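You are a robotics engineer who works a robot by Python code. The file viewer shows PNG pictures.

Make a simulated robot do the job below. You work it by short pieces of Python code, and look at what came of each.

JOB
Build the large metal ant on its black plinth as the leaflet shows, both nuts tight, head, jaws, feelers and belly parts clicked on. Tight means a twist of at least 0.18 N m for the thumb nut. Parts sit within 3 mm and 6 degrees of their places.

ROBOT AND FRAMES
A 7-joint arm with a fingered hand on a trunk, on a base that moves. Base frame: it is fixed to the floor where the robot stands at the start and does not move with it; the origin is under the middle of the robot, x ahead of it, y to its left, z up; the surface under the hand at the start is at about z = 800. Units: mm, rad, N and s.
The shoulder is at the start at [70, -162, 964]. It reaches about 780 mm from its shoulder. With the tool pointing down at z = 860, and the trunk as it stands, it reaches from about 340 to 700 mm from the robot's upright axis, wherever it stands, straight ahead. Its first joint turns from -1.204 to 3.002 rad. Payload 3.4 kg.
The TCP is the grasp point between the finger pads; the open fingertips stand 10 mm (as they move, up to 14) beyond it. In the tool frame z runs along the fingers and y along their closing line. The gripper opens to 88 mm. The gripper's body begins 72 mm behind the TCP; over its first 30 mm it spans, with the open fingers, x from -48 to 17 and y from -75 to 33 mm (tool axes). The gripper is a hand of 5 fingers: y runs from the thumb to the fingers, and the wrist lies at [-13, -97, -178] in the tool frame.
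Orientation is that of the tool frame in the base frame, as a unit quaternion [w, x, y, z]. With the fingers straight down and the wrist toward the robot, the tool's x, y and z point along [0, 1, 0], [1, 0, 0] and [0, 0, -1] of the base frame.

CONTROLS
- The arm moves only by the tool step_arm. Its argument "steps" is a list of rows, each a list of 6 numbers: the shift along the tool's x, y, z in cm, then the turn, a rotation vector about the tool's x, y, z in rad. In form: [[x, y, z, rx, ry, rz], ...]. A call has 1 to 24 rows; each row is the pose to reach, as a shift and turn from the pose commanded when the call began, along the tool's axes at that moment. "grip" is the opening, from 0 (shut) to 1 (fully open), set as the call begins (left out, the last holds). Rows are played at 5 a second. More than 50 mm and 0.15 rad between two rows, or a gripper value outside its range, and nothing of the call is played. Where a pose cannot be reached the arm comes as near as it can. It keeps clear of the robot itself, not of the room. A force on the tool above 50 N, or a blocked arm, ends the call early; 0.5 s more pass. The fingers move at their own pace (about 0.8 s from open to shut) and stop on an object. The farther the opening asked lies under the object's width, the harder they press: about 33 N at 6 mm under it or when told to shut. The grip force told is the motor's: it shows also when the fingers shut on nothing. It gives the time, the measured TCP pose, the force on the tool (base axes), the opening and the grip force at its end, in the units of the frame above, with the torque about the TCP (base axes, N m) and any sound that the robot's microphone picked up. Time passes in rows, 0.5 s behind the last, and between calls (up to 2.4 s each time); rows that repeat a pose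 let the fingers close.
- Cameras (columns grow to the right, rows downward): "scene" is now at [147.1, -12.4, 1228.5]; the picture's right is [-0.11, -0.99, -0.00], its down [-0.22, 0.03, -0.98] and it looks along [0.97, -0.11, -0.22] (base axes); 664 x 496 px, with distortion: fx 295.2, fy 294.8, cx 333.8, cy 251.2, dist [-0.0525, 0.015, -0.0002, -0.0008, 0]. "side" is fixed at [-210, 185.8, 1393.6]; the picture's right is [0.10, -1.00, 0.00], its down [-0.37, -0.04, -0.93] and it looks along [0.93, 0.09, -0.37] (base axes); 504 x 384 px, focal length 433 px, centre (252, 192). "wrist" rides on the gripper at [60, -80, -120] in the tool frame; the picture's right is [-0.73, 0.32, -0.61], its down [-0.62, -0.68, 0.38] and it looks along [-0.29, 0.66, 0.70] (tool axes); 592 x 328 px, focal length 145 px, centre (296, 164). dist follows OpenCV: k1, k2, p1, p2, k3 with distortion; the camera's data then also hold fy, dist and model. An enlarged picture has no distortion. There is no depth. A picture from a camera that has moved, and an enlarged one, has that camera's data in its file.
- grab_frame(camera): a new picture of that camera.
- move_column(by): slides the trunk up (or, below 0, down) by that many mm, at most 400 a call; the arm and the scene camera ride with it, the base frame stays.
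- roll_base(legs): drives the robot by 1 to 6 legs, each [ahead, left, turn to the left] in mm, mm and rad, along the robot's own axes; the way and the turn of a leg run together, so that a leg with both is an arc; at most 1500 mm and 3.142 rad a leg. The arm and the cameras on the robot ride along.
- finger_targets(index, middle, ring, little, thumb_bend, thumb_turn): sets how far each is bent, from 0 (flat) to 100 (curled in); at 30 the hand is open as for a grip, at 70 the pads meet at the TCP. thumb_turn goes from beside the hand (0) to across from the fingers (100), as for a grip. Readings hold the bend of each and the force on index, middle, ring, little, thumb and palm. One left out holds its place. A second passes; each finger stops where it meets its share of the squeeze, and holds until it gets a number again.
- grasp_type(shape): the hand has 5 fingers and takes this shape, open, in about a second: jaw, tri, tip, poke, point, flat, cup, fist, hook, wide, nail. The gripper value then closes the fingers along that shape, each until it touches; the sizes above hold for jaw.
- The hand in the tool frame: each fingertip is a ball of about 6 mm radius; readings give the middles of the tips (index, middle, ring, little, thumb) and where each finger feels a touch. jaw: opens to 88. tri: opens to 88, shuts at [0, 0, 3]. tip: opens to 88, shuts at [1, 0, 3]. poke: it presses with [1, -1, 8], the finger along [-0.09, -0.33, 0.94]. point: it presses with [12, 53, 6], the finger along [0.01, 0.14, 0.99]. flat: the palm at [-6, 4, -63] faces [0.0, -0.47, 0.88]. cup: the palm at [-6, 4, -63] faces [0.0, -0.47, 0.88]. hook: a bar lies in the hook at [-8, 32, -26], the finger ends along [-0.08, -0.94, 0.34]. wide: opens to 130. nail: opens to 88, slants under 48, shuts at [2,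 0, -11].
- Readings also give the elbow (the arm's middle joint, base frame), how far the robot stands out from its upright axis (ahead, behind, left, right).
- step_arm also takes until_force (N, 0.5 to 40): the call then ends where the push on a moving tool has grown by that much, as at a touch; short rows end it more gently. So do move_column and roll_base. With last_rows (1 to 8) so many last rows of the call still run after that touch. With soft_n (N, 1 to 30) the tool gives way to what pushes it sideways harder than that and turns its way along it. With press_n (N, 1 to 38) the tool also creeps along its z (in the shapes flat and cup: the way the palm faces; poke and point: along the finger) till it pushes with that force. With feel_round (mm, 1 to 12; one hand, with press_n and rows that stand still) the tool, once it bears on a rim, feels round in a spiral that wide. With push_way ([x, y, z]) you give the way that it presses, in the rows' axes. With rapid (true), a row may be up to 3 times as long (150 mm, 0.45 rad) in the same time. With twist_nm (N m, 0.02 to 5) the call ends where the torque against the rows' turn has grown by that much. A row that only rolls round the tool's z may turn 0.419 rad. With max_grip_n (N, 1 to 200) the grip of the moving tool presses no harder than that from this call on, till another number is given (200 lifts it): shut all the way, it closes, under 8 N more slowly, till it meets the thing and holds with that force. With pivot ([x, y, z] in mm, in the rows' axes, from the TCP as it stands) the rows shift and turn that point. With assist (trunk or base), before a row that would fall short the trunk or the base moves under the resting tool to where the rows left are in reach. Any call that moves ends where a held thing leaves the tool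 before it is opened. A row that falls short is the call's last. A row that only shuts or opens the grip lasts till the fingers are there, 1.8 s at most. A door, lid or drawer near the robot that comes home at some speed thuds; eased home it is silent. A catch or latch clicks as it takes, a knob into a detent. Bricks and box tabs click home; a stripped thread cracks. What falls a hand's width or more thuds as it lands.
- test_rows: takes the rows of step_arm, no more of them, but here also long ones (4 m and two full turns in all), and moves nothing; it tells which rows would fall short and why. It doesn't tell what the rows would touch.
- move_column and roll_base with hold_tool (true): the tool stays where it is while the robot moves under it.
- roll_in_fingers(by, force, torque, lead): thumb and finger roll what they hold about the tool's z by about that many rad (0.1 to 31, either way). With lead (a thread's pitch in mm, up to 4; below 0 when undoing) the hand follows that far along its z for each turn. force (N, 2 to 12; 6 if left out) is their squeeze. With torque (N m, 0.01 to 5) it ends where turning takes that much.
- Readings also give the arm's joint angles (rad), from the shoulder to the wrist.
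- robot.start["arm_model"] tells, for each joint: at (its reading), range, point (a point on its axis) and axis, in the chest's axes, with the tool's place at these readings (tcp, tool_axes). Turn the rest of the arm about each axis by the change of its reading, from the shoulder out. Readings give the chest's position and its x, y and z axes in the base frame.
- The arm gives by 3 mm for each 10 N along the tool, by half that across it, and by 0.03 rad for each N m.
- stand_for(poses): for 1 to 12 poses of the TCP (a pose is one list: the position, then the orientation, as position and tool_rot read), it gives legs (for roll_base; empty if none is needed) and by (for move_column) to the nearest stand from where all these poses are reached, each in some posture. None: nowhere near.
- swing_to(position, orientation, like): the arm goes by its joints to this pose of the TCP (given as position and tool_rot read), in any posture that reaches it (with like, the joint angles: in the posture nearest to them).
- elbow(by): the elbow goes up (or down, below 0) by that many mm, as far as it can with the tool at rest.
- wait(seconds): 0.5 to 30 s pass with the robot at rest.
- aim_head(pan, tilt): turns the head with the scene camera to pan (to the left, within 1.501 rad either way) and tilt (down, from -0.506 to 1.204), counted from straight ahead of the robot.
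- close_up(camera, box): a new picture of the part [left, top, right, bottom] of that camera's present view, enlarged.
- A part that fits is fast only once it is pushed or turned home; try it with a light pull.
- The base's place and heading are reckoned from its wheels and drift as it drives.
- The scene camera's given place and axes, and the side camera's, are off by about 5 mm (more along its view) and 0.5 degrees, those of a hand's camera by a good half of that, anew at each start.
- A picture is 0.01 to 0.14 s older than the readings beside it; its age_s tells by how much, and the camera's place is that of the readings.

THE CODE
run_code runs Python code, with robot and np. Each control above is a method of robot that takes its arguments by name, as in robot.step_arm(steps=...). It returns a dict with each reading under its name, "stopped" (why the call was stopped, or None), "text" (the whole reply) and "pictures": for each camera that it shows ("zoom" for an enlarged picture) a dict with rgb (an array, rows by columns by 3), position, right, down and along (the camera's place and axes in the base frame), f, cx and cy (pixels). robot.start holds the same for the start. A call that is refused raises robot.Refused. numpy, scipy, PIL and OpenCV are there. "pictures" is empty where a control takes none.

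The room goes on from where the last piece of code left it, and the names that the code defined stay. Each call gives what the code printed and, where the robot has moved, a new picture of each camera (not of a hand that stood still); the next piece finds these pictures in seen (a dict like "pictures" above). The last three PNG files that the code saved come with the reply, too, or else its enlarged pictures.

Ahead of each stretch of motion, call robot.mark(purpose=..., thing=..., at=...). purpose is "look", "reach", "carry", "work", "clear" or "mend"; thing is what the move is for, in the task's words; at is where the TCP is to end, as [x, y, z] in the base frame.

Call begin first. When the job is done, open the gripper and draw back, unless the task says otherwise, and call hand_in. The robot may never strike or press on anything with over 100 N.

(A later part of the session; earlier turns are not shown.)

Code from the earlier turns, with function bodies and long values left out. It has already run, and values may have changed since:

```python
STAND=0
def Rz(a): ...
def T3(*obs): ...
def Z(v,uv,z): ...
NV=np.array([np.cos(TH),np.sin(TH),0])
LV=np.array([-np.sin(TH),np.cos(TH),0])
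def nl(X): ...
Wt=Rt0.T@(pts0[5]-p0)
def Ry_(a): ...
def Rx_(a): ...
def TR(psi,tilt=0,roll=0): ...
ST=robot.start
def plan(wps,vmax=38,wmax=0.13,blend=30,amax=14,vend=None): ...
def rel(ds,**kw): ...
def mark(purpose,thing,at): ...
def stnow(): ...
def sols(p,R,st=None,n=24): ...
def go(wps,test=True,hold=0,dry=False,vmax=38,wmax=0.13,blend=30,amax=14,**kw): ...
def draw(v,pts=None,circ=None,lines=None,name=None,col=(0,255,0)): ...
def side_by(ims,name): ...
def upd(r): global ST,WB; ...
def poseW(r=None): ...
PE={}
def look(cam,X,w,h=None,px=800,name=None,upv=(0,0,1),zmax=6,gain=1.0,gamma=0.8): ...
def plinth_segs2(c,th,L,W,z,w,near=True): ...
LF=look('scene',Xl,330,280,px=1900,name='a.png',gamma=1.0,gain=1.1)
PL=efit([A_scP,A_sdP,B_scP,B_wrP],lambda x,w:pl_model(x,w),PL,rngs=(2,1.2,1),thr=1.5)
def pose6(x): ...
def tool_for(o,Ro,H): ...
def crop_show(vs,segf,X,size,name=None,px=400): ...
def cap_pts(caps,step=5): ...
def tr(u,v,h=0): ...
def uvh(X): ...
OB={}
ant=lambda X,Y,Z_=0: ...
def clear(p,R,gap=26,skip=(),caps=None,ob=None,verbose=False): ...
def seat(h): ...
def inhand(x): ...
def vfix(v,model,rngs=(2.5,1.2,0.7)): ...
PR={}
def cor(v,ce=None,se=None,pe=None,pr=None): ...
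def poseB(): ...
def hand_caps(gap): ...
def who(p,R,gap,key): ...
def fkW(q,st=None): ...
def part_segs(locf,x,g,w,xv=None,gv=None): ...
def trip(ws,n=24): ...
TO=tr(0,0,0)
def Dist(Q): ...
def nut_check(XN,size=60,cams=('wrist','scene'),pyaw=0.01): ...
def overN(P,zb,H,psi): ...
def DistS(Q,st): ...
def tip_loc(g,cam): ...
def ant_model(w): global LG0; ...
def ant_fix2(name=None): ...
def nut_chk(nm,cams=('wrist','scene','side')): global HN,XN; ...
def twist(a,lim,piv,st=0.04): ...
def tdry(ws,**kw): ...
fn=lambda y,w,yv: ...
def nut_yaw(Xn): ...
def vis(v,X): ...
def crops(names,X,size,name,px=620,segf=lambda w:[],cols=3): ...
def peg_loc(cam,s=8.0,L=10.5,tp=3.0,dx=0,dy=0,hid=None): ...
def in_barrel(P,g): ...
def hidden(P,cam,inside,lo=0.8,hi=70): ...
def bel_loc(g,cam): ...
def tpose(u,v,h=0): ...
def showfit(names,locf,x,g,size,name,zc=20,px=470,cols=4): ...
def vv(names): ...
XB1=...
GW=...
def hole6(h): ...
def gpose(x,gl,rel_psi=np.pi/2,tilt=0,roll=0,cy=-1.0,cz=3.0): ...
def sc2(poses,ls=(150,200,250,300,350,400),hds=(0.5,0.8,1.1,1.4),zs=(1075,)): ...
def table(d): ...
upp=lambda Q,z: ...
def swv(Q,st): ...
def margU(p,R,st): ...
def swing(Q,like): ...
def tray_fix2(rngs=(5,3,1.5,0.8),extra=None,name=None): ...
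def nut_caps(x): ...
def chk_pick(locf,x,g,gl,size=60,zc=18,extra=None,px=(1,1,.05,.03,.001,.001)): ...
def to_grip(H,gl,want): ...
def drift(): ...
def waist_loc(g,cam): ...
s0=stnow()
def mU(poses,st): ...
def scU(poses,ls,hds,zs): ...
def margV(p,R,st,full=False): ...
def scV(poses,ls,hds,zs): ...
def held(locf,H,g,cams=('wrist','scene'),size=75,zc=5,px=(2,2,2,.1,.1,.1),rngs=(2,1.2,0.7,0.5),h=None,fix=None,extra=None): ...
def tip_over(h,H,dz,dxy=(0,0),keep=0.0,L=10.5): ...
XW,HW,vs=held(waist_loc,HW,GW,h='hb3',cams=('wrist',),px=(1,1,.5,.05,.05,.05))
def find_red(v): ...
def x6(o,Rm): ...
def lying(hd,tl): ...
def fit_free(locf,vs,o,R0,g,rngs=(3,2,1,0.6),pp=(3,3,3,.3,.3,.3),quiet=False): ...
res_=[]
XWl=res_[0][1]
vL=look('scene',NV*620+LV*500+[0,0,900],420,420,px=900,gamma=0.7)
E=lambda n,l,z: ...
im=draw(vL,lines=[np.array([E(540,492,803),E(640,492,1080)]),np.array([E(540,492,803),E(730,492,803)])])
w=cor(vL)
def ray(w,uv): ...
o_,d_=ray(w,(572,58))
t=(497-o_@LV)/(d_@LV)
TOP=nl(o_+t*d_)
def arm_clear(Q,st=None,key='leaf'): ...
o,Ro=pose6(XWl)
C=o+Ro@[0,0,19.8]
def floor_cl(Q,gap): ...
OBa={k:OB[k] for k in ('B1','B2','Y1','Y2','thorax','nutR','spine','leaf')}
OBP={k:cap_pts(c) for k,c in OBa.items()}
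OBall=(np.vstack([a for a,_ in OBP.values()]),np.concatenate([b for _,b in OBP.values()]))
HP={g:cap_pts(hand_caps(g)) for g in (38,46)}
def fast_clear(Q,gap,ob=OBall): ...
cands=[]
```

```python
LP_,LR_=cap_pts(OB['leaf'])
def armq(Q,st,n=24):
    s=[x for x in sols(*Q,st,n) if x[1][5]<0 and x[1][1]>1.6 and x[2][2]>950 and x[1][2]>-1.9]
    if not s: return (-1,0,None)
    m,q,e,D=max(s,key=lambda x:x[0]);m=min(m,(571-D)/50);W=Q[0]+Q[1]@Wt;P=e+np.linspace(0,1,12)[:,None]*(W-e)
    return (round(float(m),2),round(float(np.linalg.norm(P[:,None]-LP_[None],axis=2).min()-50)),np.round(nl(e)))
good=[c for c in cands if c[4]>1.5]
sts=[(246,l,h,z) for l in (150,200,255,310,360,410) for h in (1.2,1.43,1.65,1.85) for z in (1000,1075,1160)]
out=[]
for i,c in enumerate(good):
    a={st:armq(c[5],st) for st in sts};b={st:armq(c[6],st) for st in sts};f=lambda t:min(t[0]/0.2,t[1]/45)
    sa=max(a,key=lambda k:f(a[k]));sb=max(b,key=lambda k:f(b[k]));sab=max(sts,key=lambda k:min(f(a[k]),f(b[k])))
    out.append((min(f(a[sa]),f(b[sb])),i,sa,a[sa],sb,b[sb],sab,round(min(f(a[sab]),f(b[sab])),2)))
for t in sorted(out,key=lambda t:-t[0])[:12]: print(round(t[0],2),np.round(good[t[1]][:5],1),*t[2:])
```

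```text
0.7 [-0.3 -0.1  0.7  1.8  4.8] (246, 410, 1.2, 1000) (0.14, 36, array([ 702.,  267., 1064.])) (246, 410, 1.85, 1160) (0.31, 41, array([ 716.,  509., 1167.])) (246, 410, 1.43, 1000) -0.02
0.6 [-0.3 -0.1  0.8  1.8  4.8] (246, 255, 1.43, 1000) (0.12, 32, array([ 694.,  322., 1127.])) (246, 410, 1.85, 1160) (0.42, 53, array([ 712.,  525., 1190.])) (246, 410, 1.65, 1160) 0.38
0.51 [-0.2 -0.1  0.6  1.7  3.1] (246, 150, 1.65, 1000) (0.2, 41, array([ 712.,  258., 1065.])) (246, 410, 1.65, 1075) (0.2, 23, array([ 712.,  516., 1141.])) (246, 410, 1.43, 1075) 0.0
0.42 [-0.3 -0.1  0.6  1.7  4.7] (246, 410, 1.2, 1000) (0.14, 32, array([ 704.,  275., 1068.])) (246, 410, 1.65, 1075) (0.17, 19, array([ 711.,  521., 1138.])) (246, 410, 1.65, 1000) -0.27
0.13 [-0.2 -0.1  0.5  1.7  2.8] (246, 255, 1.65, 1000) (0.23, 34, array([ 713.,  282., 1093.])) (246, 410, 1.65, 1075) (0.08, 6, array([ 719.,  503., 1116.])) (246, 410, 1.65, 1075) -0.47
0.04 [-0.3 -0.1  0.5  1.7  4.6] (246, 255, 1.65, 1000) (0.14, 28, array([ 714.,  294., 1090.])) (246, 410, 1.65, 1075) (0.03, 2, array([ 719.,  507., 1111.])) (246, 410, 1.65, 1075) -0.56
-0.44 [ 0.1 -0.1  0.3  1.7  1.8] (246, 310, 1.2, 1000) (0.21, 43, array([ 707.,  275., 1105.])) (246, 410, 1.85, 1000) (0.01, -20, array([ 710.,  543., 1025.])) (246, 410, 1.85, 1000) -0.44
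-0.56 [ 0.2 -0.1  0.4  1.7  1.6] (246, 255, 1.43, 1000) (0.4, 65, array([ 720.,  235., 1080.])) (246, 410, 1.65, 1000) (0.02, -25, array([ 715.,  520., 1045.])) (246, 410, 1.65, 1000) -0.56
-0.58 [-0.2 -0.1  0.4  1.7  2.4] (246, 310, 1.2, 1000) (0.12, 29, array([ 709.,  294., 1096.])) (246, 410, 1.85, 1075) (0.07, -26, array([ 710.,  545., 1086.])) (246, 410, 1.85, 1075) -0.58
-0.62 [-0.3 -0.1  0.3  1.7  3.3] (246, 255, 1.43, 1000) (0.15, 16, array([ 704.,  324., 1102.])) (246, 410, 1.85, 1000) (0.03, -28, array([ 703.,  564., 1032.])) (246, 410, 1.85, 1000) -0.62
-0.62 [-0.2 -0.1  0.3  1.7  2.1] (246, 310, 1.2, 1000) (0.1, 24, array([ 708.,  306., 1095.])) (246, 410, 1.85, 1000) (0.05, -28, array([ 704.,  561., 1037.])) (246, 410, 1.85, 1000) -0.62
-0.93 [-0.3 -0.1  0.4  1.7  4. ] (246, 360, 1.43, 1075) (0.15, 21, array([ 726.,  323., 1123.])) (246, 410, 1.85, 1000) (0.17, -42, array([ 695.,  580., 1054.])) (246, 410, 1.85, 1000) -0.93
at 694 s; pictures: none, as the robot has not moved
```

```python
def ell_caps(x,g):
    o_,R_=pose6(x);return [(o_+R_@[a,0,g[5]],o_+R_@[a,0,g[5]+.01],float(g[4]*np.sqrt(max(1-((a-g[2])/g[3])**2,.02)))) for a in (g[0]+8,(g[0]+g[1])/2,g[1]-5)]
print([(k,[(np.round(uvh(a)).tolist(),np.round(uvh(b)).tolist(),c) for a,b,c in OB[k]]) for k in ('head','bel1','bel2','fe1','fe2')])
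OT={k:OB[k] for k in ('head','bel1','bel2','fe1','fe2')}
OT['jaws']=[(tr(60,46,5),tr(92,38,5),8),(tr(140,46,5),tr(172,54,5),8)];OT['bars']=[(tr(60,175,5),tr(60,225,5),7),(tr(208,165,5),tr(208,215,5),7)]
OTP=(np.vstack([cap_pts(c)[0] for c in OT.values()]),np.concatenate([cap_pts(c)[1] for c in OT.values()]))
def tray_clear(Q,gap):
    P,r_=HP[gap];P=P@Q[1].T+Q[0];return float(min((np.linalg.norm(P[:,None]-OTP[0][None],axis=2)-r_[:,None]-OTP[1][None]).min(),(P[:,2]-r_-816).min()))
s0=stnow();picks=[]
for psi in np.arange(0.0,1.3,0.1):
  for ro in np.arange(-0.4,0.41,0.1):
    for tl in np.arange(0.0,0.91,0.1):
        Rt=TR(psi)@Rx_(ro)@Ry_(tl);yl=Ro.T@Rt[:,1]
        if abs(yl[0])>0.42 or abs(yl[2])>0.66: continue
        Q=(C-Rt@[0.2,0.3,2.6],Rt);c1=fast_clear(Q,46)
        if c1<1.0: continue
        a=armq(Q,s0)
        if a[0]<0.08 or a[1]<35: continue
        H=(Rt.T@(o-Q[0]),Rt.T@Ro)
        for k in range(4):
            x=tpose(115,115.2);x[3]+=k*np.pi/2;Qp=tool_for(*pose6(x),H);c2=tray_clear(Qp,38)
            if c2>2: picks.append((psi,ro,tl,k,c1,c2,a,margV(*Qp,s0),Q,Qp,yl))
print(len(picks))
for c in sorted(picks,key=lambda c:-min(c[6][0],c[7]))[:16]: print(np.round(c[:6],1),c[6],c[7],np.round(c[10],2),'lean',round(np.degrees(np.arccos(-c[9][1][2,2]))),'wrist uvh',uvh(c[9][0]+c[9][1]@Wt).round())
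```

```text
[('head', [([48.0, 114.0, 15.0], [56.0, 114.0, 15.0], 22), ([58.0, 103.0, 30.0], [58.0, 103.0, 48.0], 6), ([58.0, 125.0, 30.0], [58.0, 125.0, 48.0], 6)]), ('bel1', [([163.0, 138.0, 25.0], [187.0, 127.0, 25.0], 5), ([163.0, 138.0, 30.0], [187.0, 127.0, 27.0], 5), ([163.0, 136.0, 34.0], [187.0, 126.0, 30.0], 5), ([163.0, 134.0, 38.0], [187.0, 125.0, 32.0], 5), ([163.0, 131.0, 41.0], [187.0, 123.0, 34.0], 5), ([163.0, 127.0, 44.0], [187.0, 121.0, 35.0], 5), ([163.0, 123.0, 46.0], [187.0, 119.0, 36.0], 5), ([163.0, 119.0, 48.0], [187.0, 117.0, 37.0], 5), ([163.0, 114.0, 48.0], [187.0, 115.0, 37.0], 5), ([163.0, 110.0, 47.0], [187.0, 112.0, 37.0], 5), ([163.0, 105.0, 46.0], [187.0, 110.0, 36.0], 5), ([163.0, 101.0, 44.0], [187.0, 108.0, 35.0], 5), ([163.0, 98.0, 41.0], [187.0, 106.0, 33.0], 5), ([163.0, 95.0, 37.0], [187.0, 105.0, 31.0], 5), ([163.0, 93.0, 33.0], [187.0, 104.0, 29.0], 5), ([163.0, 92.0, 28.0], [187.0, 103.0, 27.0], 5)]), ('bel2', [([240.0, 115.0, 25.0], [248.0, 115.0, 25.0], 22), ([266.0, 138.0, 25.0], [255.0, 136.0, 25.0], 5), ([266.0, 138.0, 30.0], [255.0, 136.0, 29.0], 5), ([266.0, 136.0, 34.0], [255.0, 134.0, 33.0], 5), ([266.0, 134.0, 38.0], [255.0, 132.0, 37.0], 5), ([266.0, 131.0, 41.0], [255.0, 130.0, 40.0], 5), ([266.0, 127.0, 44.0], [255.0, 126.0, 43.0], 5), ([266.0, 123.0, 46.0], [255.0, 123.0, 45.0], 5), ([266.0, 119.0, 48.0], [255.0, 119.0, 46.0], 5), ([266.0, 114.0, 48.0], [255.0, 114.0, 46.0], 5), ([266.0, 110.0, 47.0], [255.0, 110.0, 45.0], 5), ([266.0, 105.0, 46.0], [255.0, 106.0, 44.0], 5), ([266.0, 101.0, 44.0], [255.0, 103.0, 42.0], 5), ([266.0, 98.0, 41.0], [255.0, 100.0, 39.0], 5), ([266.0, 95.0, 37.0], [255.0, 97.0, 36.0], 5), ([266.0, 93.0, 33.0], [255.0, 95.0, 32.0], 5), ([266.0, 92.0, 28.0], [255.0, 94.0, 28.0], 5)]), ('fe1',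 [([24.0, 22.0, 11.0], [24.0, 67.0, 39.0], 7)]), ('fe2', [([200.0, 180.0, 8.0], [235.0, 190.0, 45.0], 6), ([235.0, 190.0, 45.0], [270.0, 190.0, 5.0], 3)])]
Traceback (most recent call last):
  File "code258", line 5, in <module>
    OT['jaws']=[(tr(60,46,5),tr(92,38,5),8),(tr(140,46,5),tr(172,54,5),8)];OT['bars']=[(tr(60,175,5),tr(60,225,5),7),(tr(208,165,5),tr(208,215,5),7)]
                 ~~^^^^^^^^^
  File "code66", line 17, in tr
    def tr(u,v,h=0): return OT+u*UT+v*VT+[0,0,h]
                            ~~^~~~~
TypeError: unsupported operand type(s) for +: 'dict' and 'float'
at 694 s; pictures: none, as the robot has not moved
```

```python
OBT=OT;OT=TO.copy();print(tr(174.95,115.17,0),XB1[:3])
OBT['jaws']=[(tr(60,46,5),tr(92,38,5),8),(tr(140,46,5),tr(172,54,5),8)];OBT['bars']=[(tr(60,175,5),tr(60,225,5),7),(tr(208,165,5),tr(208,215,5),7)]
OTP=(np.vstack([cap_pts(c)[0] for c in OBT.values()]),np.concatenate([cap_pts(c)[1] for c in OBT.values()]))
def tray_clear(Q,gap):
    P,r_=HP[gap];P=P@Q[1].T+Q[0];return float(min((np.linalg.norm(P[:,None]-OTP[0][None],axis=2)-r_[:,None]-OTP[1][None]).min(),(P[:,2]-r_-816).min()))
s0=stnow();picks=[]
for psi in np.arange(0.0,1.3,0.1):
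  for ro in np.arange(-0.4,0.41,0.1):
    for tl in np.arange(0.0,0.91,0.1):
        Rt=TR(psi)@Rx_(ro)@Ry_(tl);yl=Ro.T@Rt[:,1]
        if abs(yl[0])>0.42 or abs(yl[2])>0.66: continue
        Q=(C-Rt@[0.2,0.3,2.6],Rt);c1=fast_clear(Q,46)
        if c1<1.0: continue
        a=armq(Q,s0)
        if a[0]<0.08 or a[1]<35: continue
        H=(Rt.T@(o-Q[0]),Rt.T@Ro)
        for k in range(4):
            x=tpose(115,115.2);x[3]+=k*np.pi/2;Qp=tool_for(*pose6(x),H);c2=tray_clear(Qp,38)
            if c2>2: picks.append((psi,ro,tl,k,c1,c2,a,margV(*Qp,s0),Q,Qp,yl))
print(len(picks))
for c in sorted(picks,key=lambda c:-min(c[6][0],c[7]))[:16]: print(np.round(c[:6],1),c[6],c[7],np.round(c[10],2),'lean',round(np.degrees(np.arccos(-c[9][1][2,2]))),'wrist uvh',uvh(c[9][0]+c[9][1]@Wt).round())
```

```text
[814.73 126.59 815.91] [814.73 126.59 815.91]
7
[ 0.4 -0.   0.5  2.   1.9  2.9] (0.27, 97, array([ 718.,  265., 1154.])) 0.42 [-0.18 -0.83 -0.52] lean 51 wrist uvh [  5. 131. 192.]
[0.4 0.1 0.5 2.  2.  2.4] (0.27, 100, array([ 718.,  268., 1155.])) 0.45 [-0.27 -0.79 -0.55] lean 54 wrist uvh [ -0. 147. 187.]
[ 0.5 -0.1  0.4  2.   1.7  2. ] (0.26, 91, array([ 718.,  266., 1153.])) 0.4 [-0.05 -0.82 -0.57] lean 53 wrist uvh [  3. 123. 192.]
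[ 0.5 -0.1  0.5  2.   1.7  2. ] (0.2, 111, array([ 725.,  224., 1117.])) 0.41 [-0.05 -0.82 -0.57] lean 49 wrist uvh [ 18. 128. 200.]
[ 0.4 -0.1  0.5  2.   1.7  3.4] (0.18, 93, array([ 719.,  264., 1150.])) 0.4 [-0.09 -0.87 -0.49] lean 47 wrist uvh [ 11. 115. 197.]
[ 0.4 -0.1  0.5  0.   1.7  3.1] (0.18, 93, array([ 719.,  264., 1150.])) -1 [-0.09 -0.87 -0.49] lean 47 wrist uvh [219. 116. 197.]
[ 0.5 -0.1  0.5  0.   1.7  2. ] (0.2, 111, array([ 725.,  224., 1117.])) -1 [-0.05 -0.82 -0.57] lean 49 wrist uvh [212. 103. 200.]
at 694 s; pictures: none, as the robot has not moved
```

```python
OBa['nutF']=OB['nutF'];OBa['R1']=OB['R1'];OBa['R2']=OB['R2']
OBP={k:cap_pts(c) for k,c in OBa.items()};OBall=(np.vstack([a for a,_ in OBP.values()]),np.concatenate([b for _,b in OBP.values()]))
dirs=[]
for psi in np.arange(-0.3,1.3,0.1):
  for ro in np.arange(-0.4,0.41,0.1):
    for tl in np.arange(0.0,0.91,0.1):
        Rt=TR(psi)@Rx_(ro)@Ry_(tl);yl=Ro.T@Rt[:,1]
        if abs(yl[0])>0.42 or abs(yl[2])>0.66: continue
        Q=(C-Rt@[0.2,0.3,2.6],Rt);c1=fast_clear(Q,46)
        if c1<1.0: continue
        H=(Rt.T@(o-Q[0]),Rt.T@Ro);Qp=tool_for(*pose6(seat('hb3')),H);c2=fast_clear(Qp,38,OBall)
        s=sols(*Qp,s0,24);b=max(s,key=lambda x:x[0]) if s else None
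        dirs.append((psi,ro,tl,c1,c2,armq(Q,s0)[:2],None if b is None else (round(b[0],2),np.round(b[1],1).tolist(),round(b[3])),nl(Qp[0]+Qp[1]@Wt).round()))
for c in sorted(dirs,key=lambda c:-c[4])[:12]: print(np.round(c[:5],1),*c[5:])
```

```text
[-0.3 -0.1  0.8  1.8 -1.2] (0.04, 27) None [1027.  296. 1016.]
[-0.3 -0.1  0.7  1.8 -2.7] (0.06, 20) None [1017.  283. 1008.]
[-0.3 -0.1  0.6  1.7 -4.2] (0.01, -5) None [1007.  271.  998.]
[-0.2 -0.1  0.6  1.7 -5.1] (0.03, 6) None [1001.  280. 1009.]
[-0.3 -0.1  0.5  1.7 -5.3] (-1, 0) None [998. 261. 987.]
[-0.2 -0.1  0.5  1.7 -6.1] (0.04, 28) None [993. 269. 998.]
[-0.1 -0.1  0.5  1.7 -6.9] (0.08, 37) None [ 987.  277. 1009.]
[-0.2 -0.1  0.4  1.7 -7.1] (0.1, 7) None [986. 258. 986.]
[-0.1 -0.1  0.4  1.7 -7.2] (0.14, 17) (np.float64(0.0), [1.6, 1.3, -2.3, 0.5, 0.1, 1.4, 0.2], 567) [981. 265. 996.]
[-0.3 -0.1  0.4  1.7 -7.7] (0.07, 0) None [990. 251. 974.]
[ 0.  -0.1  0.3  1.7 -7.8] (0.15, 16) (np.float64(0.14), [1.7, 1.3, -2.4, 0.7, 0.0, 1.3, 0.0], 558) [971. 262. 993.]
[-0.1 -0.1  0.3  1.7 -7.9] (0.12, 8) (np.float64(0.06), [1.3, 1.3, -1.8, 0.6, -0.1, 1.4, 0.2], 564) [975. 255. 983.]
at 694 s; pictures: none, as the robot has not moved
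```

```python
def pickW(x,psi=0.4,ro=-0.06,tl=0.5):
    o,Ro=pose6(x);Rt=TR(psi)@Rx_(ro)@Ry_(tl);return (o+Ro@[0,0,19.8]-Rt@[0.2,0.3,2.6],Rt)
Qk=pickW(XWl);back=lambda Q,d,up=0:(Q[0]-Q[1][:,2]*d+[0,0,up],Q[1])
Qh=back(Qk,15,35)
print(Qk[0],Qh[0],clear(*Qh,100,skip=('posts',),verbose=True),clear(*Qk,46,skip=('posts',),verbose=True),fast_clear(Qk,46))
p,R=poseW();ws=[(p+[0,6,48],R),(np.array([735,745,925.]),TR(0.3,0.2)),Qh]
print(tdry(ws,blend=15),trip(ws+[Qk]))
print([clear(*q,20,skip=('posts',))[0] for q in plan(ws,38,0.13,15,14)],[armq(q,s0) for q in (ws[1],Qh,Qk)])
for m,q,e,D in sorted(sols(*Qk,s0,36),key=lambda x:x[1][0]):
    if q[5]<0 and q[1]>1.5:
        W=Qk[0]+Qk[1]@Wt;P=e+np.linspace(0,1,12)[:,None]*(W-e);print('  m %.2f'%m,np.round(q,2),nl(e).round(),round(np.linalg.norm(P[:,None]-LP_[None],axis=2).min()-50))
```

```text
[696.37 770.63 817.57] [698.45 763.7  865.71] [(16.0, 'B2'), (36.1, 'floor'), (50.8, 'spine')] [(-10.4, 'floor'), (1.8, 'B2'), (44.6, 'spine')] 1.7646664181919114
(10, 'every row is in reach') every row is in reach
[(10.7, 'thorax'), (22.7, 'nutR'), (40.7, 'nutR'), (40.6, 'B2'), (44.5, 'B2'), (54.4, 'B2'), (47.4, 'B2'), (25.2, 'B2'), (17.7, 'B2'), (16.0, 'B2')] [(0.51, 87, array([ 709.,  230., 1181.])), (0.49, 85, array([ 718.,  211., 1147.])), (0.23, 95, array([ 719.,  264., 1151.]))]
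  m 0.11 [-1.04  1.88  0.47  1.65  0.58 -0.59  2.29] [ 726.  219. 1104.] 101
  m 0.11 [-0.94  2.46 -0.27  1.65 -0.21 -0.42 -2.52] [ 690.  349. 1189.] 65
  m 0.22 [-0.93  1.99  0.24  1.65  0.49 -0.52  2.51] [ 724.  240. 1130.] 99
  m 0.14 [-0.91  2.34 -0.17  1.65 -0.   -0.41 -2.86] [ 701.  319. 1181.] 77
  m 0.23 [-0.89  2.11  0.07  1.65  0.37 -0.46  2.77] [ 719.  264. 1151.] 95
at 694 s; pictures: scene, wrist, side
```

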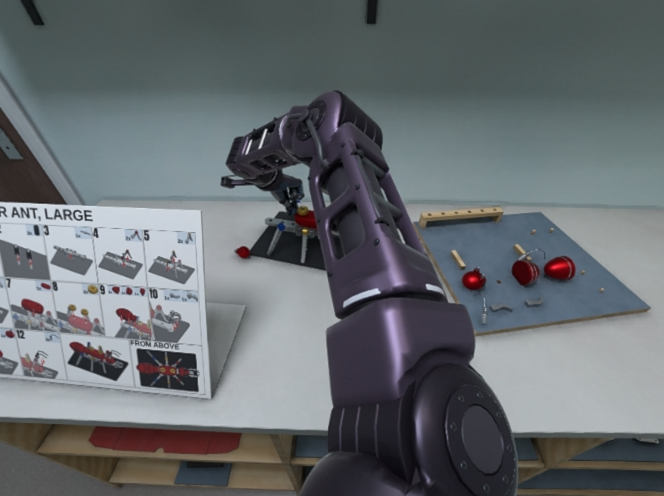

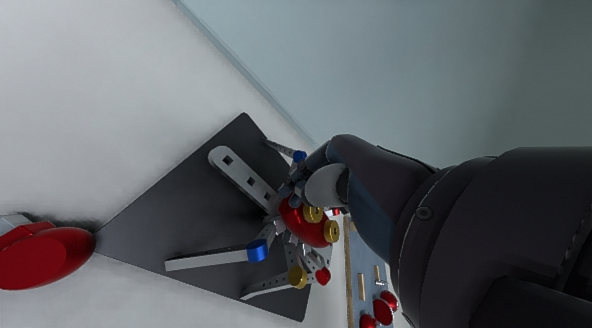

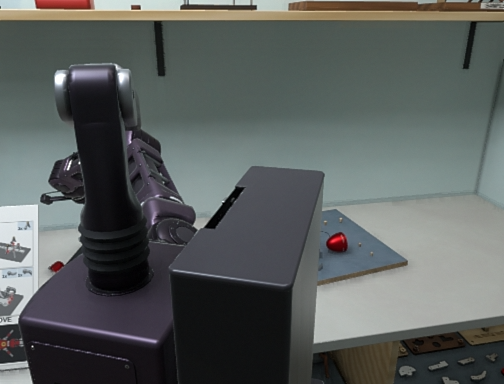

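```python
for k_ in ('head',): OB['head']=OBT['head']
for psi in (0.2,0.3,0.4):
  for tl in (0.35,0.42,0.5):
    Q=pickW(XWl,psi,-0.06,tl);H=(Q[1].T@(o-Q[0]),Q[1].T@Ro);x=tpose(115,115.2);x[3]+=np.pi;Qp=tool_for(*pose6(x),H)
    print(psi,tl,who(*Q,46,'B2')[0][:2],armq(Q,s0)[:2],'| tray',round(tray_clear(Qp,38),1),clear(*Qp,38,skip=('posts','waist'),verbose=True)[:2],who(*Qp,38,'head')[0][:2],margV(*Qp,s0))
```

```text
0.2 0.35 (7.6, 14) (0.22, 43) | tray -4.5 [(-4.5, 'head'), (6.4, 'floor')] (-4.5, 2) 0.4
0.2 0.42 (4.2, 14) (0.2, 62) | tray -0.9 [(-0.9, 'head'), (6.4, 'floor')] (-0.9, 2) 0.39
0.2 0.5 (-0.5, 14) (0.21, 72) | tray 3.6 [(3.6, 'head'), (6.3, 'floor')] (3.6, 2) 0.38
0.3 0.35 (10.5, 14) (0.24, 53) | tray -3.5 [(-3.5, 'head'), (4.8, 'floor')] (-3.5, 2) 0.4
0.3 0.42 (6.2, 14) (0.23, 73) | tray 0.4 [(0.4, 'head'), (4.7, 'floor')] (0.4, 2) 0.39
0.3 0.5 (0.3, 17) (0.24, 83) | tray 4.7 [(4.7, 'floor'), (4.9, 'head')] (4.9, 2) 0.39
0.4 0.35 (13.4, 13) (0.25, 63) | tray -2.2 [(-2.2, 'head'), (3.2, 'floor')] (-2.2, 2) 0.41
0.4 0.42 (8.2, 17) (0.25, 84) | tray 1.8 [(1.8, 'head'), (3.2, 'floor')] (1.8, 2) 0.4
0.4 0.5 (1.8, 17) (0.23, 95) | tray 3.2 [(3.2, 'floor'), (6.2, 'head')] (6.2, 2) 0.4
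at 694 s; pictures: none, as the robot has not moved
```

```python
Qk=pickW(XWl,0.4,-0.06,0.45);Qh=back(Qk,15,35);mark('mend','fallen waist: pick it up',Qk[0])
p,R=poseW();ws=[(p+[0,6,48],R),(np.array([735,745,925.]),TR(0.3,0.2)),Qh]
r=go(ws,blend=15)
r=upd(robot.grasp_type(shape='tip'));SHAPE='tip'
def chk_lying(x,cams=('wrist','scene'),pp=(2,2,1,.1,.1,.1),rngs=(2,1.2,0.7,0.5)):
    ant_fix2();o,Ro=pose6(x);Cc=o+Ro@[0,0,14];vs=[look(cm,Cc,85 if cm=='wrist' else 260,85 if cm=='wrist' else 200,px=900 if cm=='wrist' else 1500,gamma=0.7) for cm in cams]
    print([vfix(v,lambda w:ant_model(w)+plinth_segs2(PL[:2],*PL[2:],w,False)).tolist() for v in vs if v['cam']!='wrist'])
    x,_=fit_free(waist_loc,vs,o,Ro,GW,rngs=rngs,pp=pp);o,Ro=pose6(x);H=inhand(x);print('centre',np.round(o+Ro@[0,0,19.8],2),'in tool',np.round(H[0]+H[1]@[0,0,19.8],1),'tips',np.array(ST['fingertips'])[[0,4]].tolist());print(np.round(Ro,2))
    crop_show(vs,lambda w:part_segs(waist_loc,x,GW,w),Cc,70,'a.png',px=min(900,1880//len(vs)));return x,H
XWl,H=chk_lying(XWl)
```

```text
stopped: stopped in row 1: the held thing left th | time_s=694.4 force=[0.1, 0.2, -0.8] gripper_width=0.0 finger forces=[0.0, 0.1, 0.1, 0.0, 0.0, 0.0] joint angles=[-0.99, 2.23, 0.27, 1.08, 1.59, -1.16, 1.37] elbow [ 712.  313. 1159.]
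   at [804.05 685.95 881.15] off [105.93 -78.46  15.04] deg [-41.45  -4.86 -20.68]
efit n 638 median 0.19 inliers 0.87 | hand pose fix [2.47 0.02 0.6 ] [-0.23  0.11 -0.2 ] (was [0.73 0.45 0.33] )
[[1.35, -1.29]]
efit n 172 median 0.14 inliers 0.95 | centre [695.97 772.61 815.92] in tool [ 102.4 -104.3   43.8] tips [[2.7, 38.6, 4.5], [-0.8, -36.4, 4.0]]
[[-0.28 -0.95 -0.17]
 [ 0.4   0.05 -0.91]
 [ 0.87 -0.32  0.37]]
at 719 s; pictures: scene, wrist, side, a.png
```

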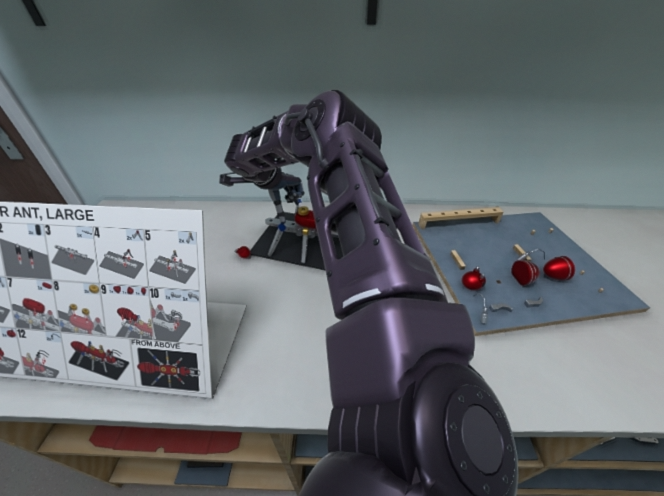

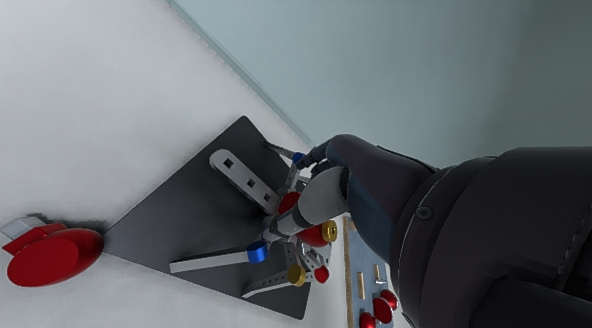

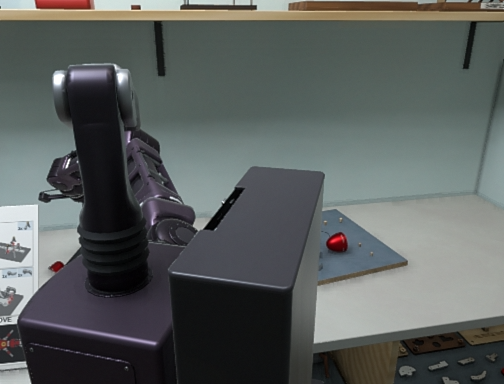

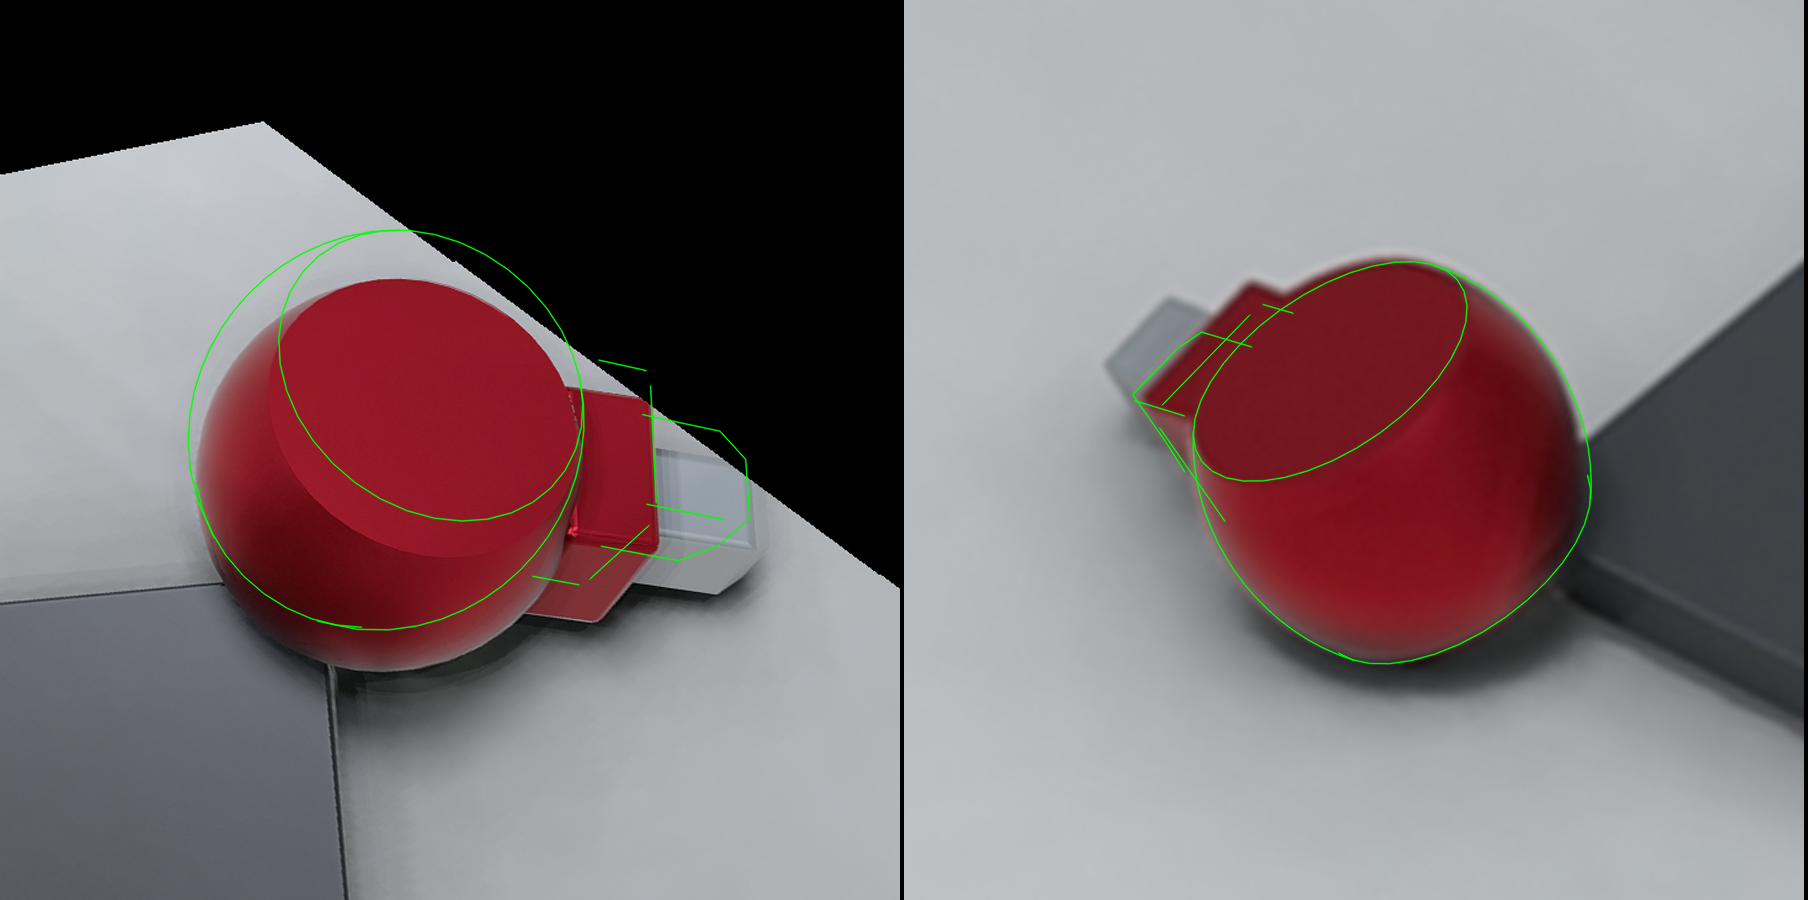

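```python
print(ST['text']);XWl_bad=XWl.copy();XWl=res_[0][1].copy()
vs=[look('wrist',ant(-56,0,25),170,130,px=940,gamma=0.7),look('scene',ant(-56,0,25),170,130,px=940,gamma=0.7)]
side_by([v['rgb'] for v in vs],'a.png')
```

```text
time_s: 696.1
position: [827.8, 662.9, 882.5]
tool_rot: [0.088, 0.697, 0.704, -0.102]
force: [0.6, 3.7, 1.3]
ft_torque: [-0.02, 0.19, 0.14]
gripper_width: 79.5
finger_force: 0.1
shape: tip
bend: [38.0, 92.0, 96.0, 97.0, 33.0, 99.0]
finger forces: [6.0, 0.0, 0.0, 0.0, 5.7, 0.0]
fingertips: [[2.7, 38.6, 4.5], [-6.4, -4.7, -38.2], [-21.0, -5.4, -47.6], [-30.2, -6.9, -52.2], [-0.8, -36.4, 4.0]]
touch: [[0.0, 44.0, 9.6], -, -, -, [-3.2, -42.5, 8.9]]
joint angles: [-0.988, 2.236, 0.276, 1.08, 1.592, -1.159, 1.367]
elbow: [612.1, 484.4, 1158.8]
trunk travel left (down, up): [-560.0, 380.0]
robot x, y, heading: [171.2, 313.0, 1.383]
stands out: [559.0, 261.0, 261.0, 627.0]
chest position: [174.0, 312.7, 1074.4]
chest axes: [[0.1818, 0.9833, -0.0014], [-0.9833, 0.1818, 0.002], [0.0023, 0.0011, 1.0]]
head pan, tilt: [-1.103, 0.717]
at 727 s; pictures: a.png
```

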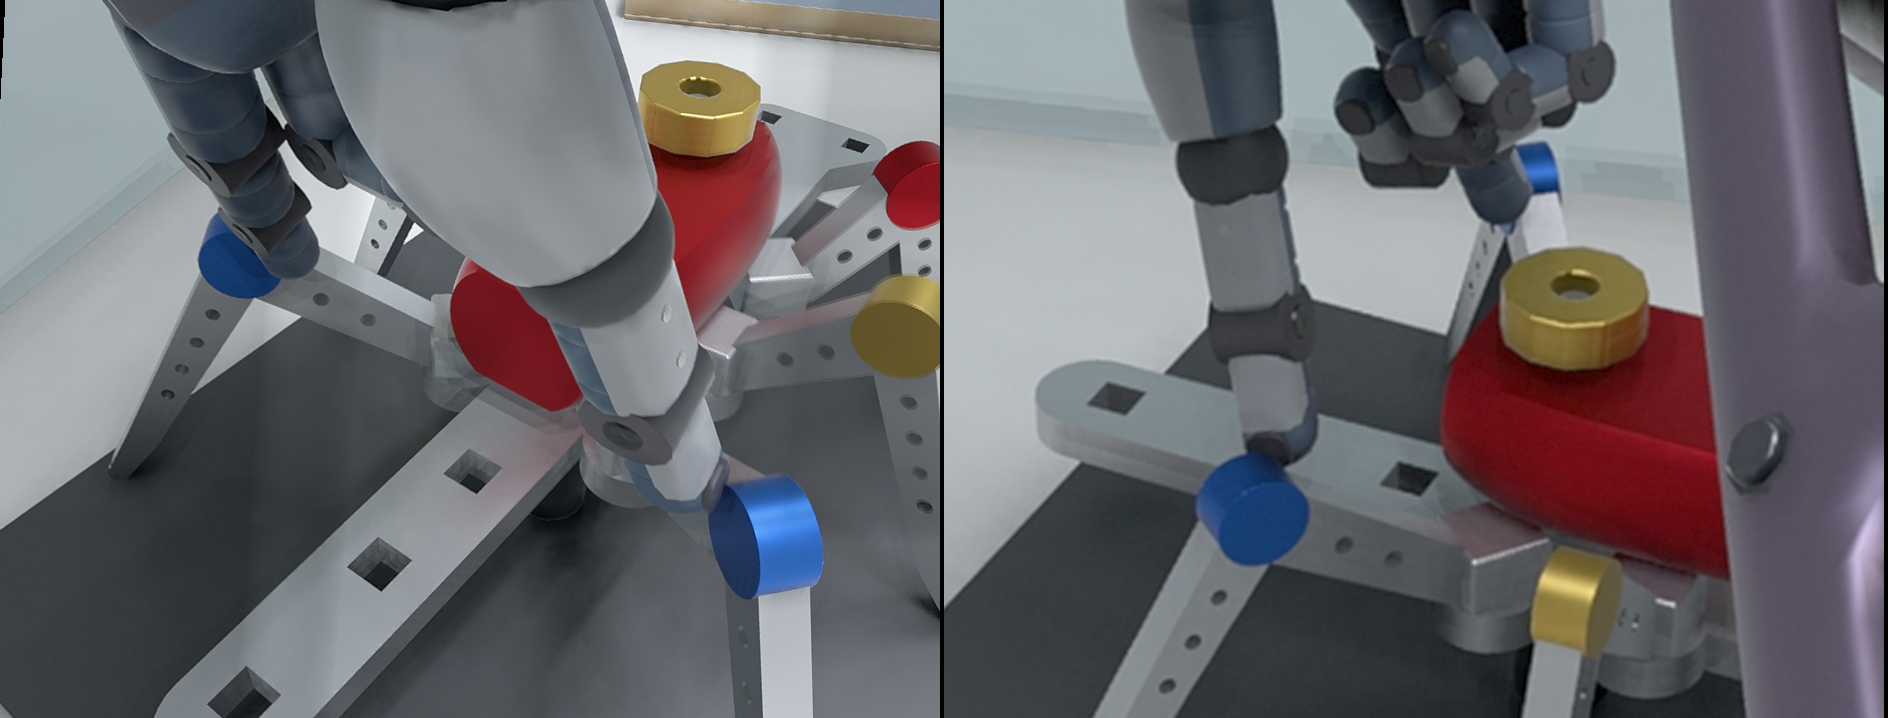

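```python
Qk=pickW(XWl,0.4,-0.06,0.45);Qh=back(Qk,10,22)
p,R=poseW();r=rel([[0,0,0],[0,1,6]],grip=38/88)
if not r['stopped']:
    p,R=poseW();ws=[(p+[0,6,42],R),(np.array([735,745,925.]),TR(0.3,0.2)),Qh]
    r=go(ws,blend=15)
if not r['stopped']: XWl,H=chk_lying(XWl)
```

```text
stopped: no | time_s=730.4 force=[0.0, 0.3, 0.1] gripper_width=36.8 finger forces=[0.1, 0.0, 0.0, 0.1, 0.1, 0.1] joint angles=[-0.98, 2.24, 0.27, 1.08, 1.59, -1.17, 1.36] elbow [ 710.  309. 1164.]
   at [804.05 687.61 887.01]
stopped: no | time_s=732.9 force=[0.0, 0.7, 0.5] gripper_width=37.1 finger forces=[0.0, 0.0, 0.1, 0.1, 0.0, 0.0] joint angles=[-0.83, 1.89, 0.35, 1.7, 0.74, -0.67, 2.13] elbow [ 724.  211. 1123.]
   at [699.56 765.52 847.28] off [ 2.03 -1.   -1.34] deg [ 0.06 -0.03  0.09]
efit n 166 median 0.25 inliers 0.84 | hand pose fix [-1.14  2.27  0.4 ] [-0.02  0.03  0.06] (was [ 0.35  0.2  -0.12] )
[[1.39, -0.93]]
efit n 246 median 0.13 inliers 0.95 | centre [694.41 771.91 817.77] in tool [-8.1 -3.4 29.3] tips [[-0.4, 24.4, 2.5], [-0.1, -24.8, 1.9]]
[[-0.38 -0.91 -0.15]
 [ 0.3   0.03 -0.95]
 [ 0.87 -0.41  0.26]]
at 733 s; pictures: scene, wrist, side, a.png
```

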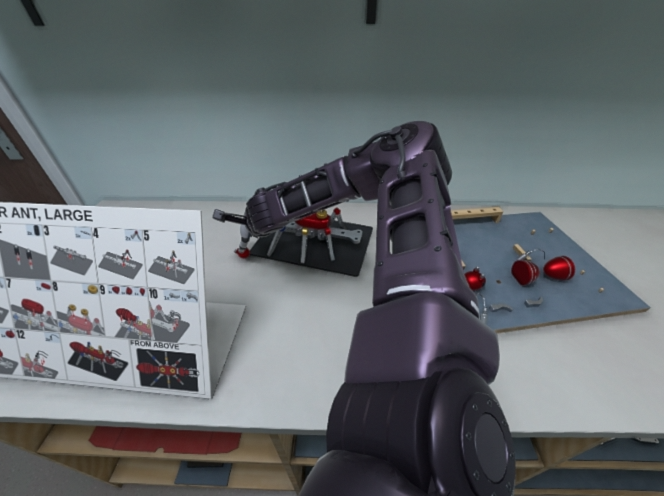

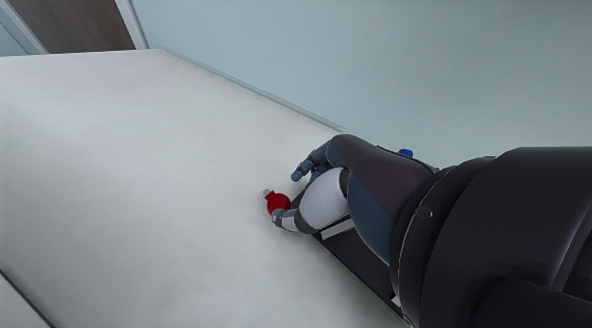

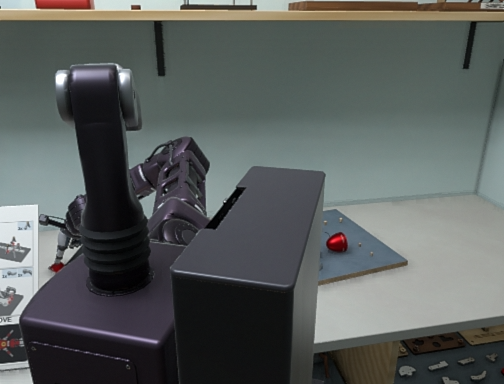

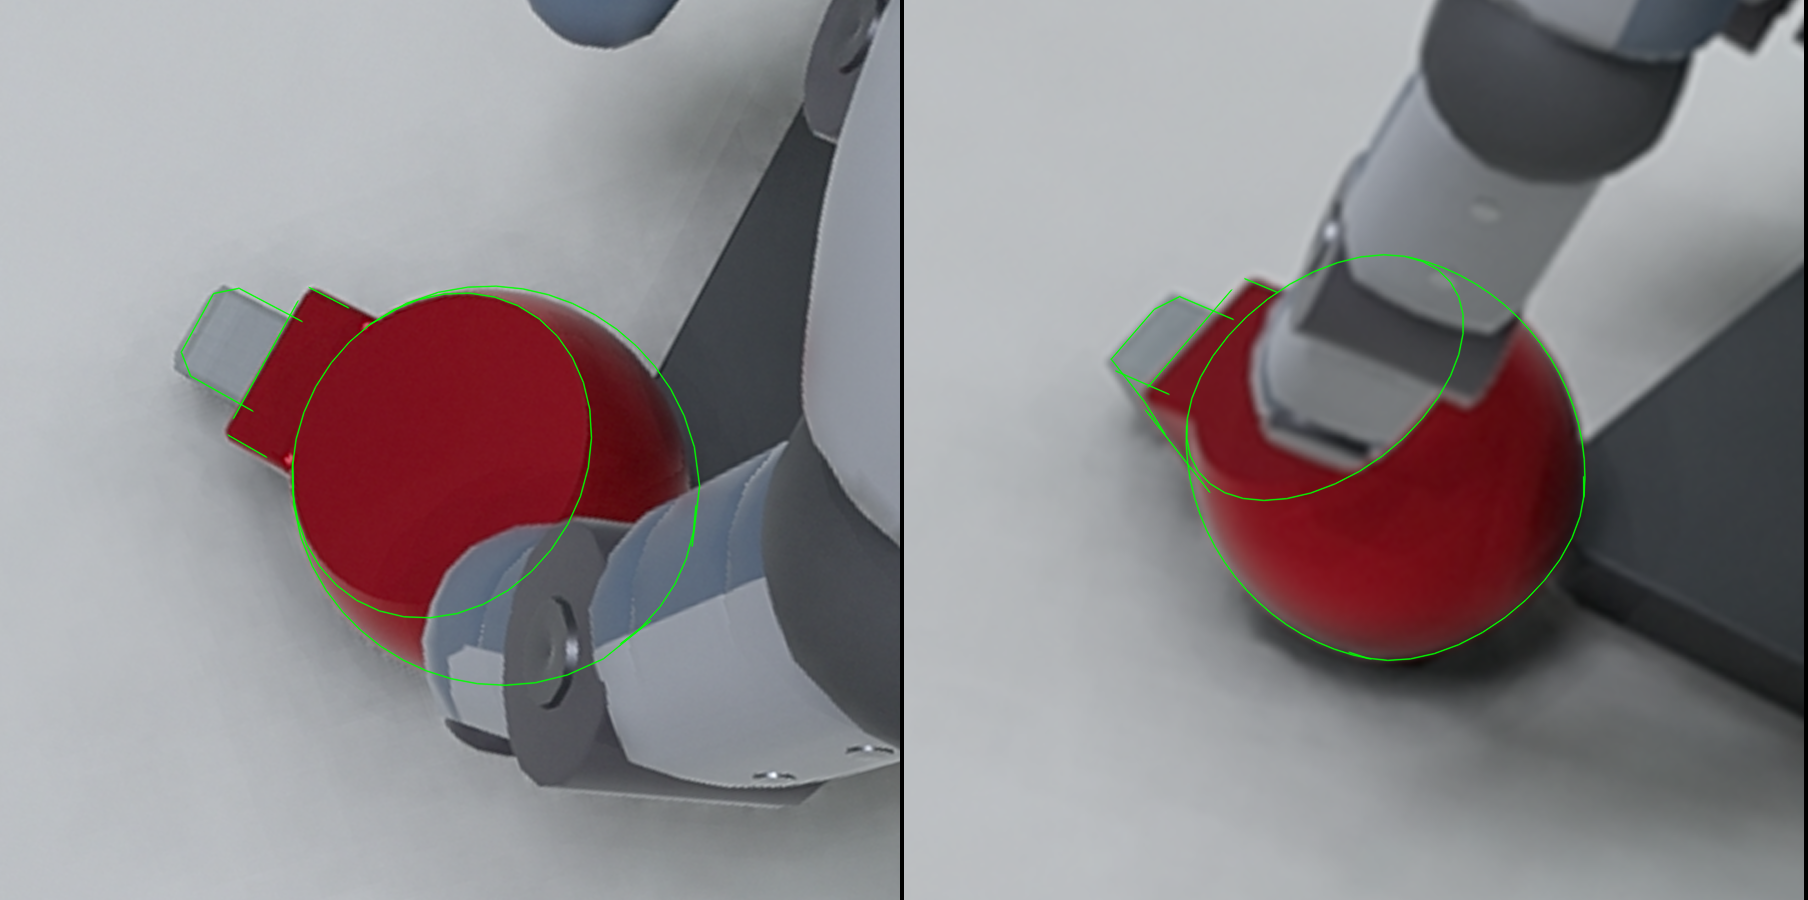

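```python
def nofix():
    kk=tuple(np.round(ST['position'],0))+(STAND,);PE.pop(kk,None);PR.pop(kk,None);poseB()
def chk_rel(x,pp=(3,3,3,.1,.1,.1),rngs=(2.5,1.5,0.8,0.5,0.35),locf=waist_loc,g=None,gl=(0,0,19.8),size=70,vis_=None):
    g=GW if g is None else g;o,Ro=pose6(x);Cc=o+Ro@np.array(gl)*0.7;vs=[look('wrist',Cc,size*1.2,size*1.2,px=1000,gamma=0.7)]
    x,_=fit_free(locf,vs,o,Ro,g,rngs=rngs,pp=pp);o,Ro=pose6(x);H=inhand(x);print('centre',np.round(o+Ro@gl,2),'in tool',np.round(H[0]+H[1]@gl,1),'tips',np.array(ST['fingertips'])[[0,4]].tolist(),'axes in tool z',np.round(H[1][:,2],2),'x',np.round(H[1][:,0],2))
    crop_show(vs,lambda w:part_segs(locf,x,g,w)+(vis_(w) if vis_ else []),Cc,size,'a.png',px=900);return x,H
nofix();XWl,H=chk_rel(res_[0][1].copy());print(np.round(pose6(XWl)[1],2))
```

```text
efit n 159 median 0.05 inliers 1.00 | centre [697.24 771.02 814.09] in tool [-9.1 -2.  32.4] tips [[-0.4, 24.4, 2.5], [-0.1, -24.8, 1.9]] axes in tool z [-0.6  -0.49 -0.63] x [ 0.76 -0.12 -0.64]
[[-0.32 -0.94 -0.15]
 [ 0.31  0.04 -0.95]
 [ 0.9  -0.35  0.28]]
at 733 s; pictures: a.png
```

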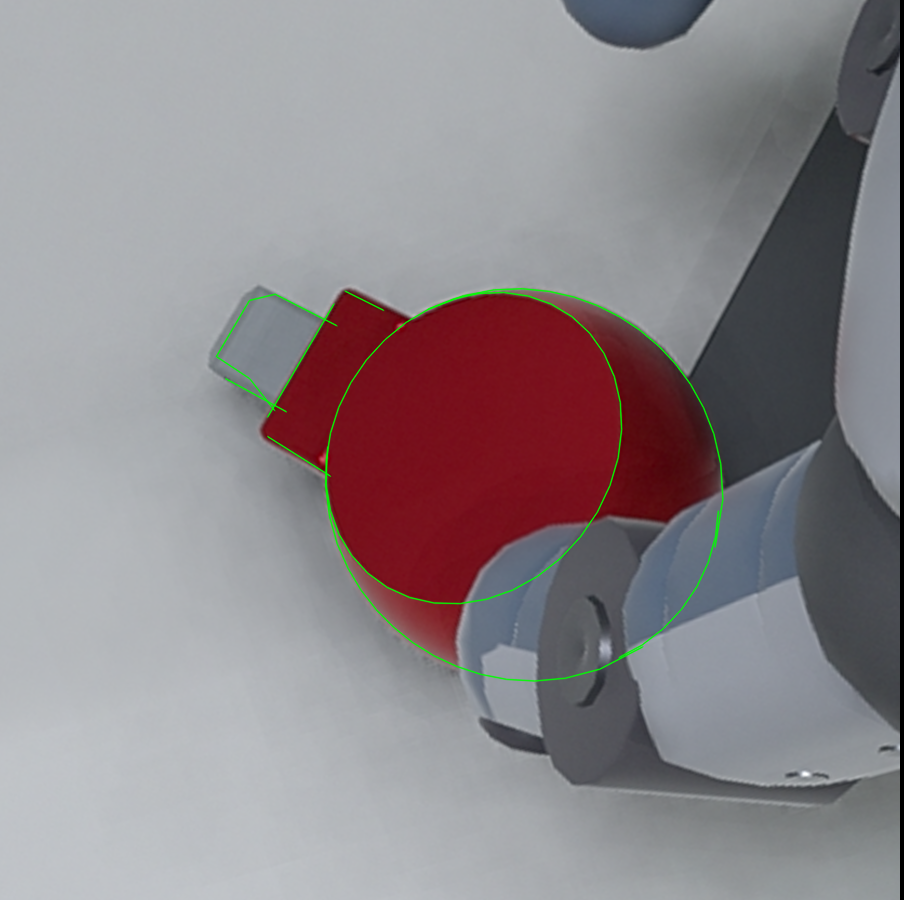

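```python
XWl[2]+=0.6;Qk=pickW(XWl,0.4,-0.06,0.45);p,R=poseW()
r=go([(Qk[0]+[0,-1,12],Qk[1]),(Qk[0]+[0,0,2.5],Qk[1])],blend=5,vmax=8,amax=5,until_force=3,grip=41/88)
nofix();XWl,H=chk_rel(XWl)
vs=[look('scene',Qk[0]+[10,-25,15],150,120,px=1000,gamma=0.7)];side_by([vs[0]['rgb']],'b.png')
```

```text
stopped: no | time_s=734.4 force=[-0.5, 0.0, 0.6] gripper_width=40.6 finger forces=[0.1, 0.1, 0.0, 0.0, 0.0, 0.0] joint angles=[-0.98, 1.92, 0.4, 1.66, 0.64, -0.63, 2.26] elbow [ 725.  227. 1120.]
   at [696.02 770.6  821.54] off [-1.33  0.95  2.12] deg [-0.01 -0.14  0.  ]
efit n 178 median 0.08 inliers 1.00 | centre [696.15 771.16 816.08] in tool [-2.  -0.   5.1] tips [[0.4, 25.6, 3.0], [0.0, -26.7, 2.9]] axes in tool z [-0.6  -0.49 -0.63] x [ 0.76 -0.11 -0.64]
at 734 s; pictures: scene, wrist, side, a.png, b.png
```

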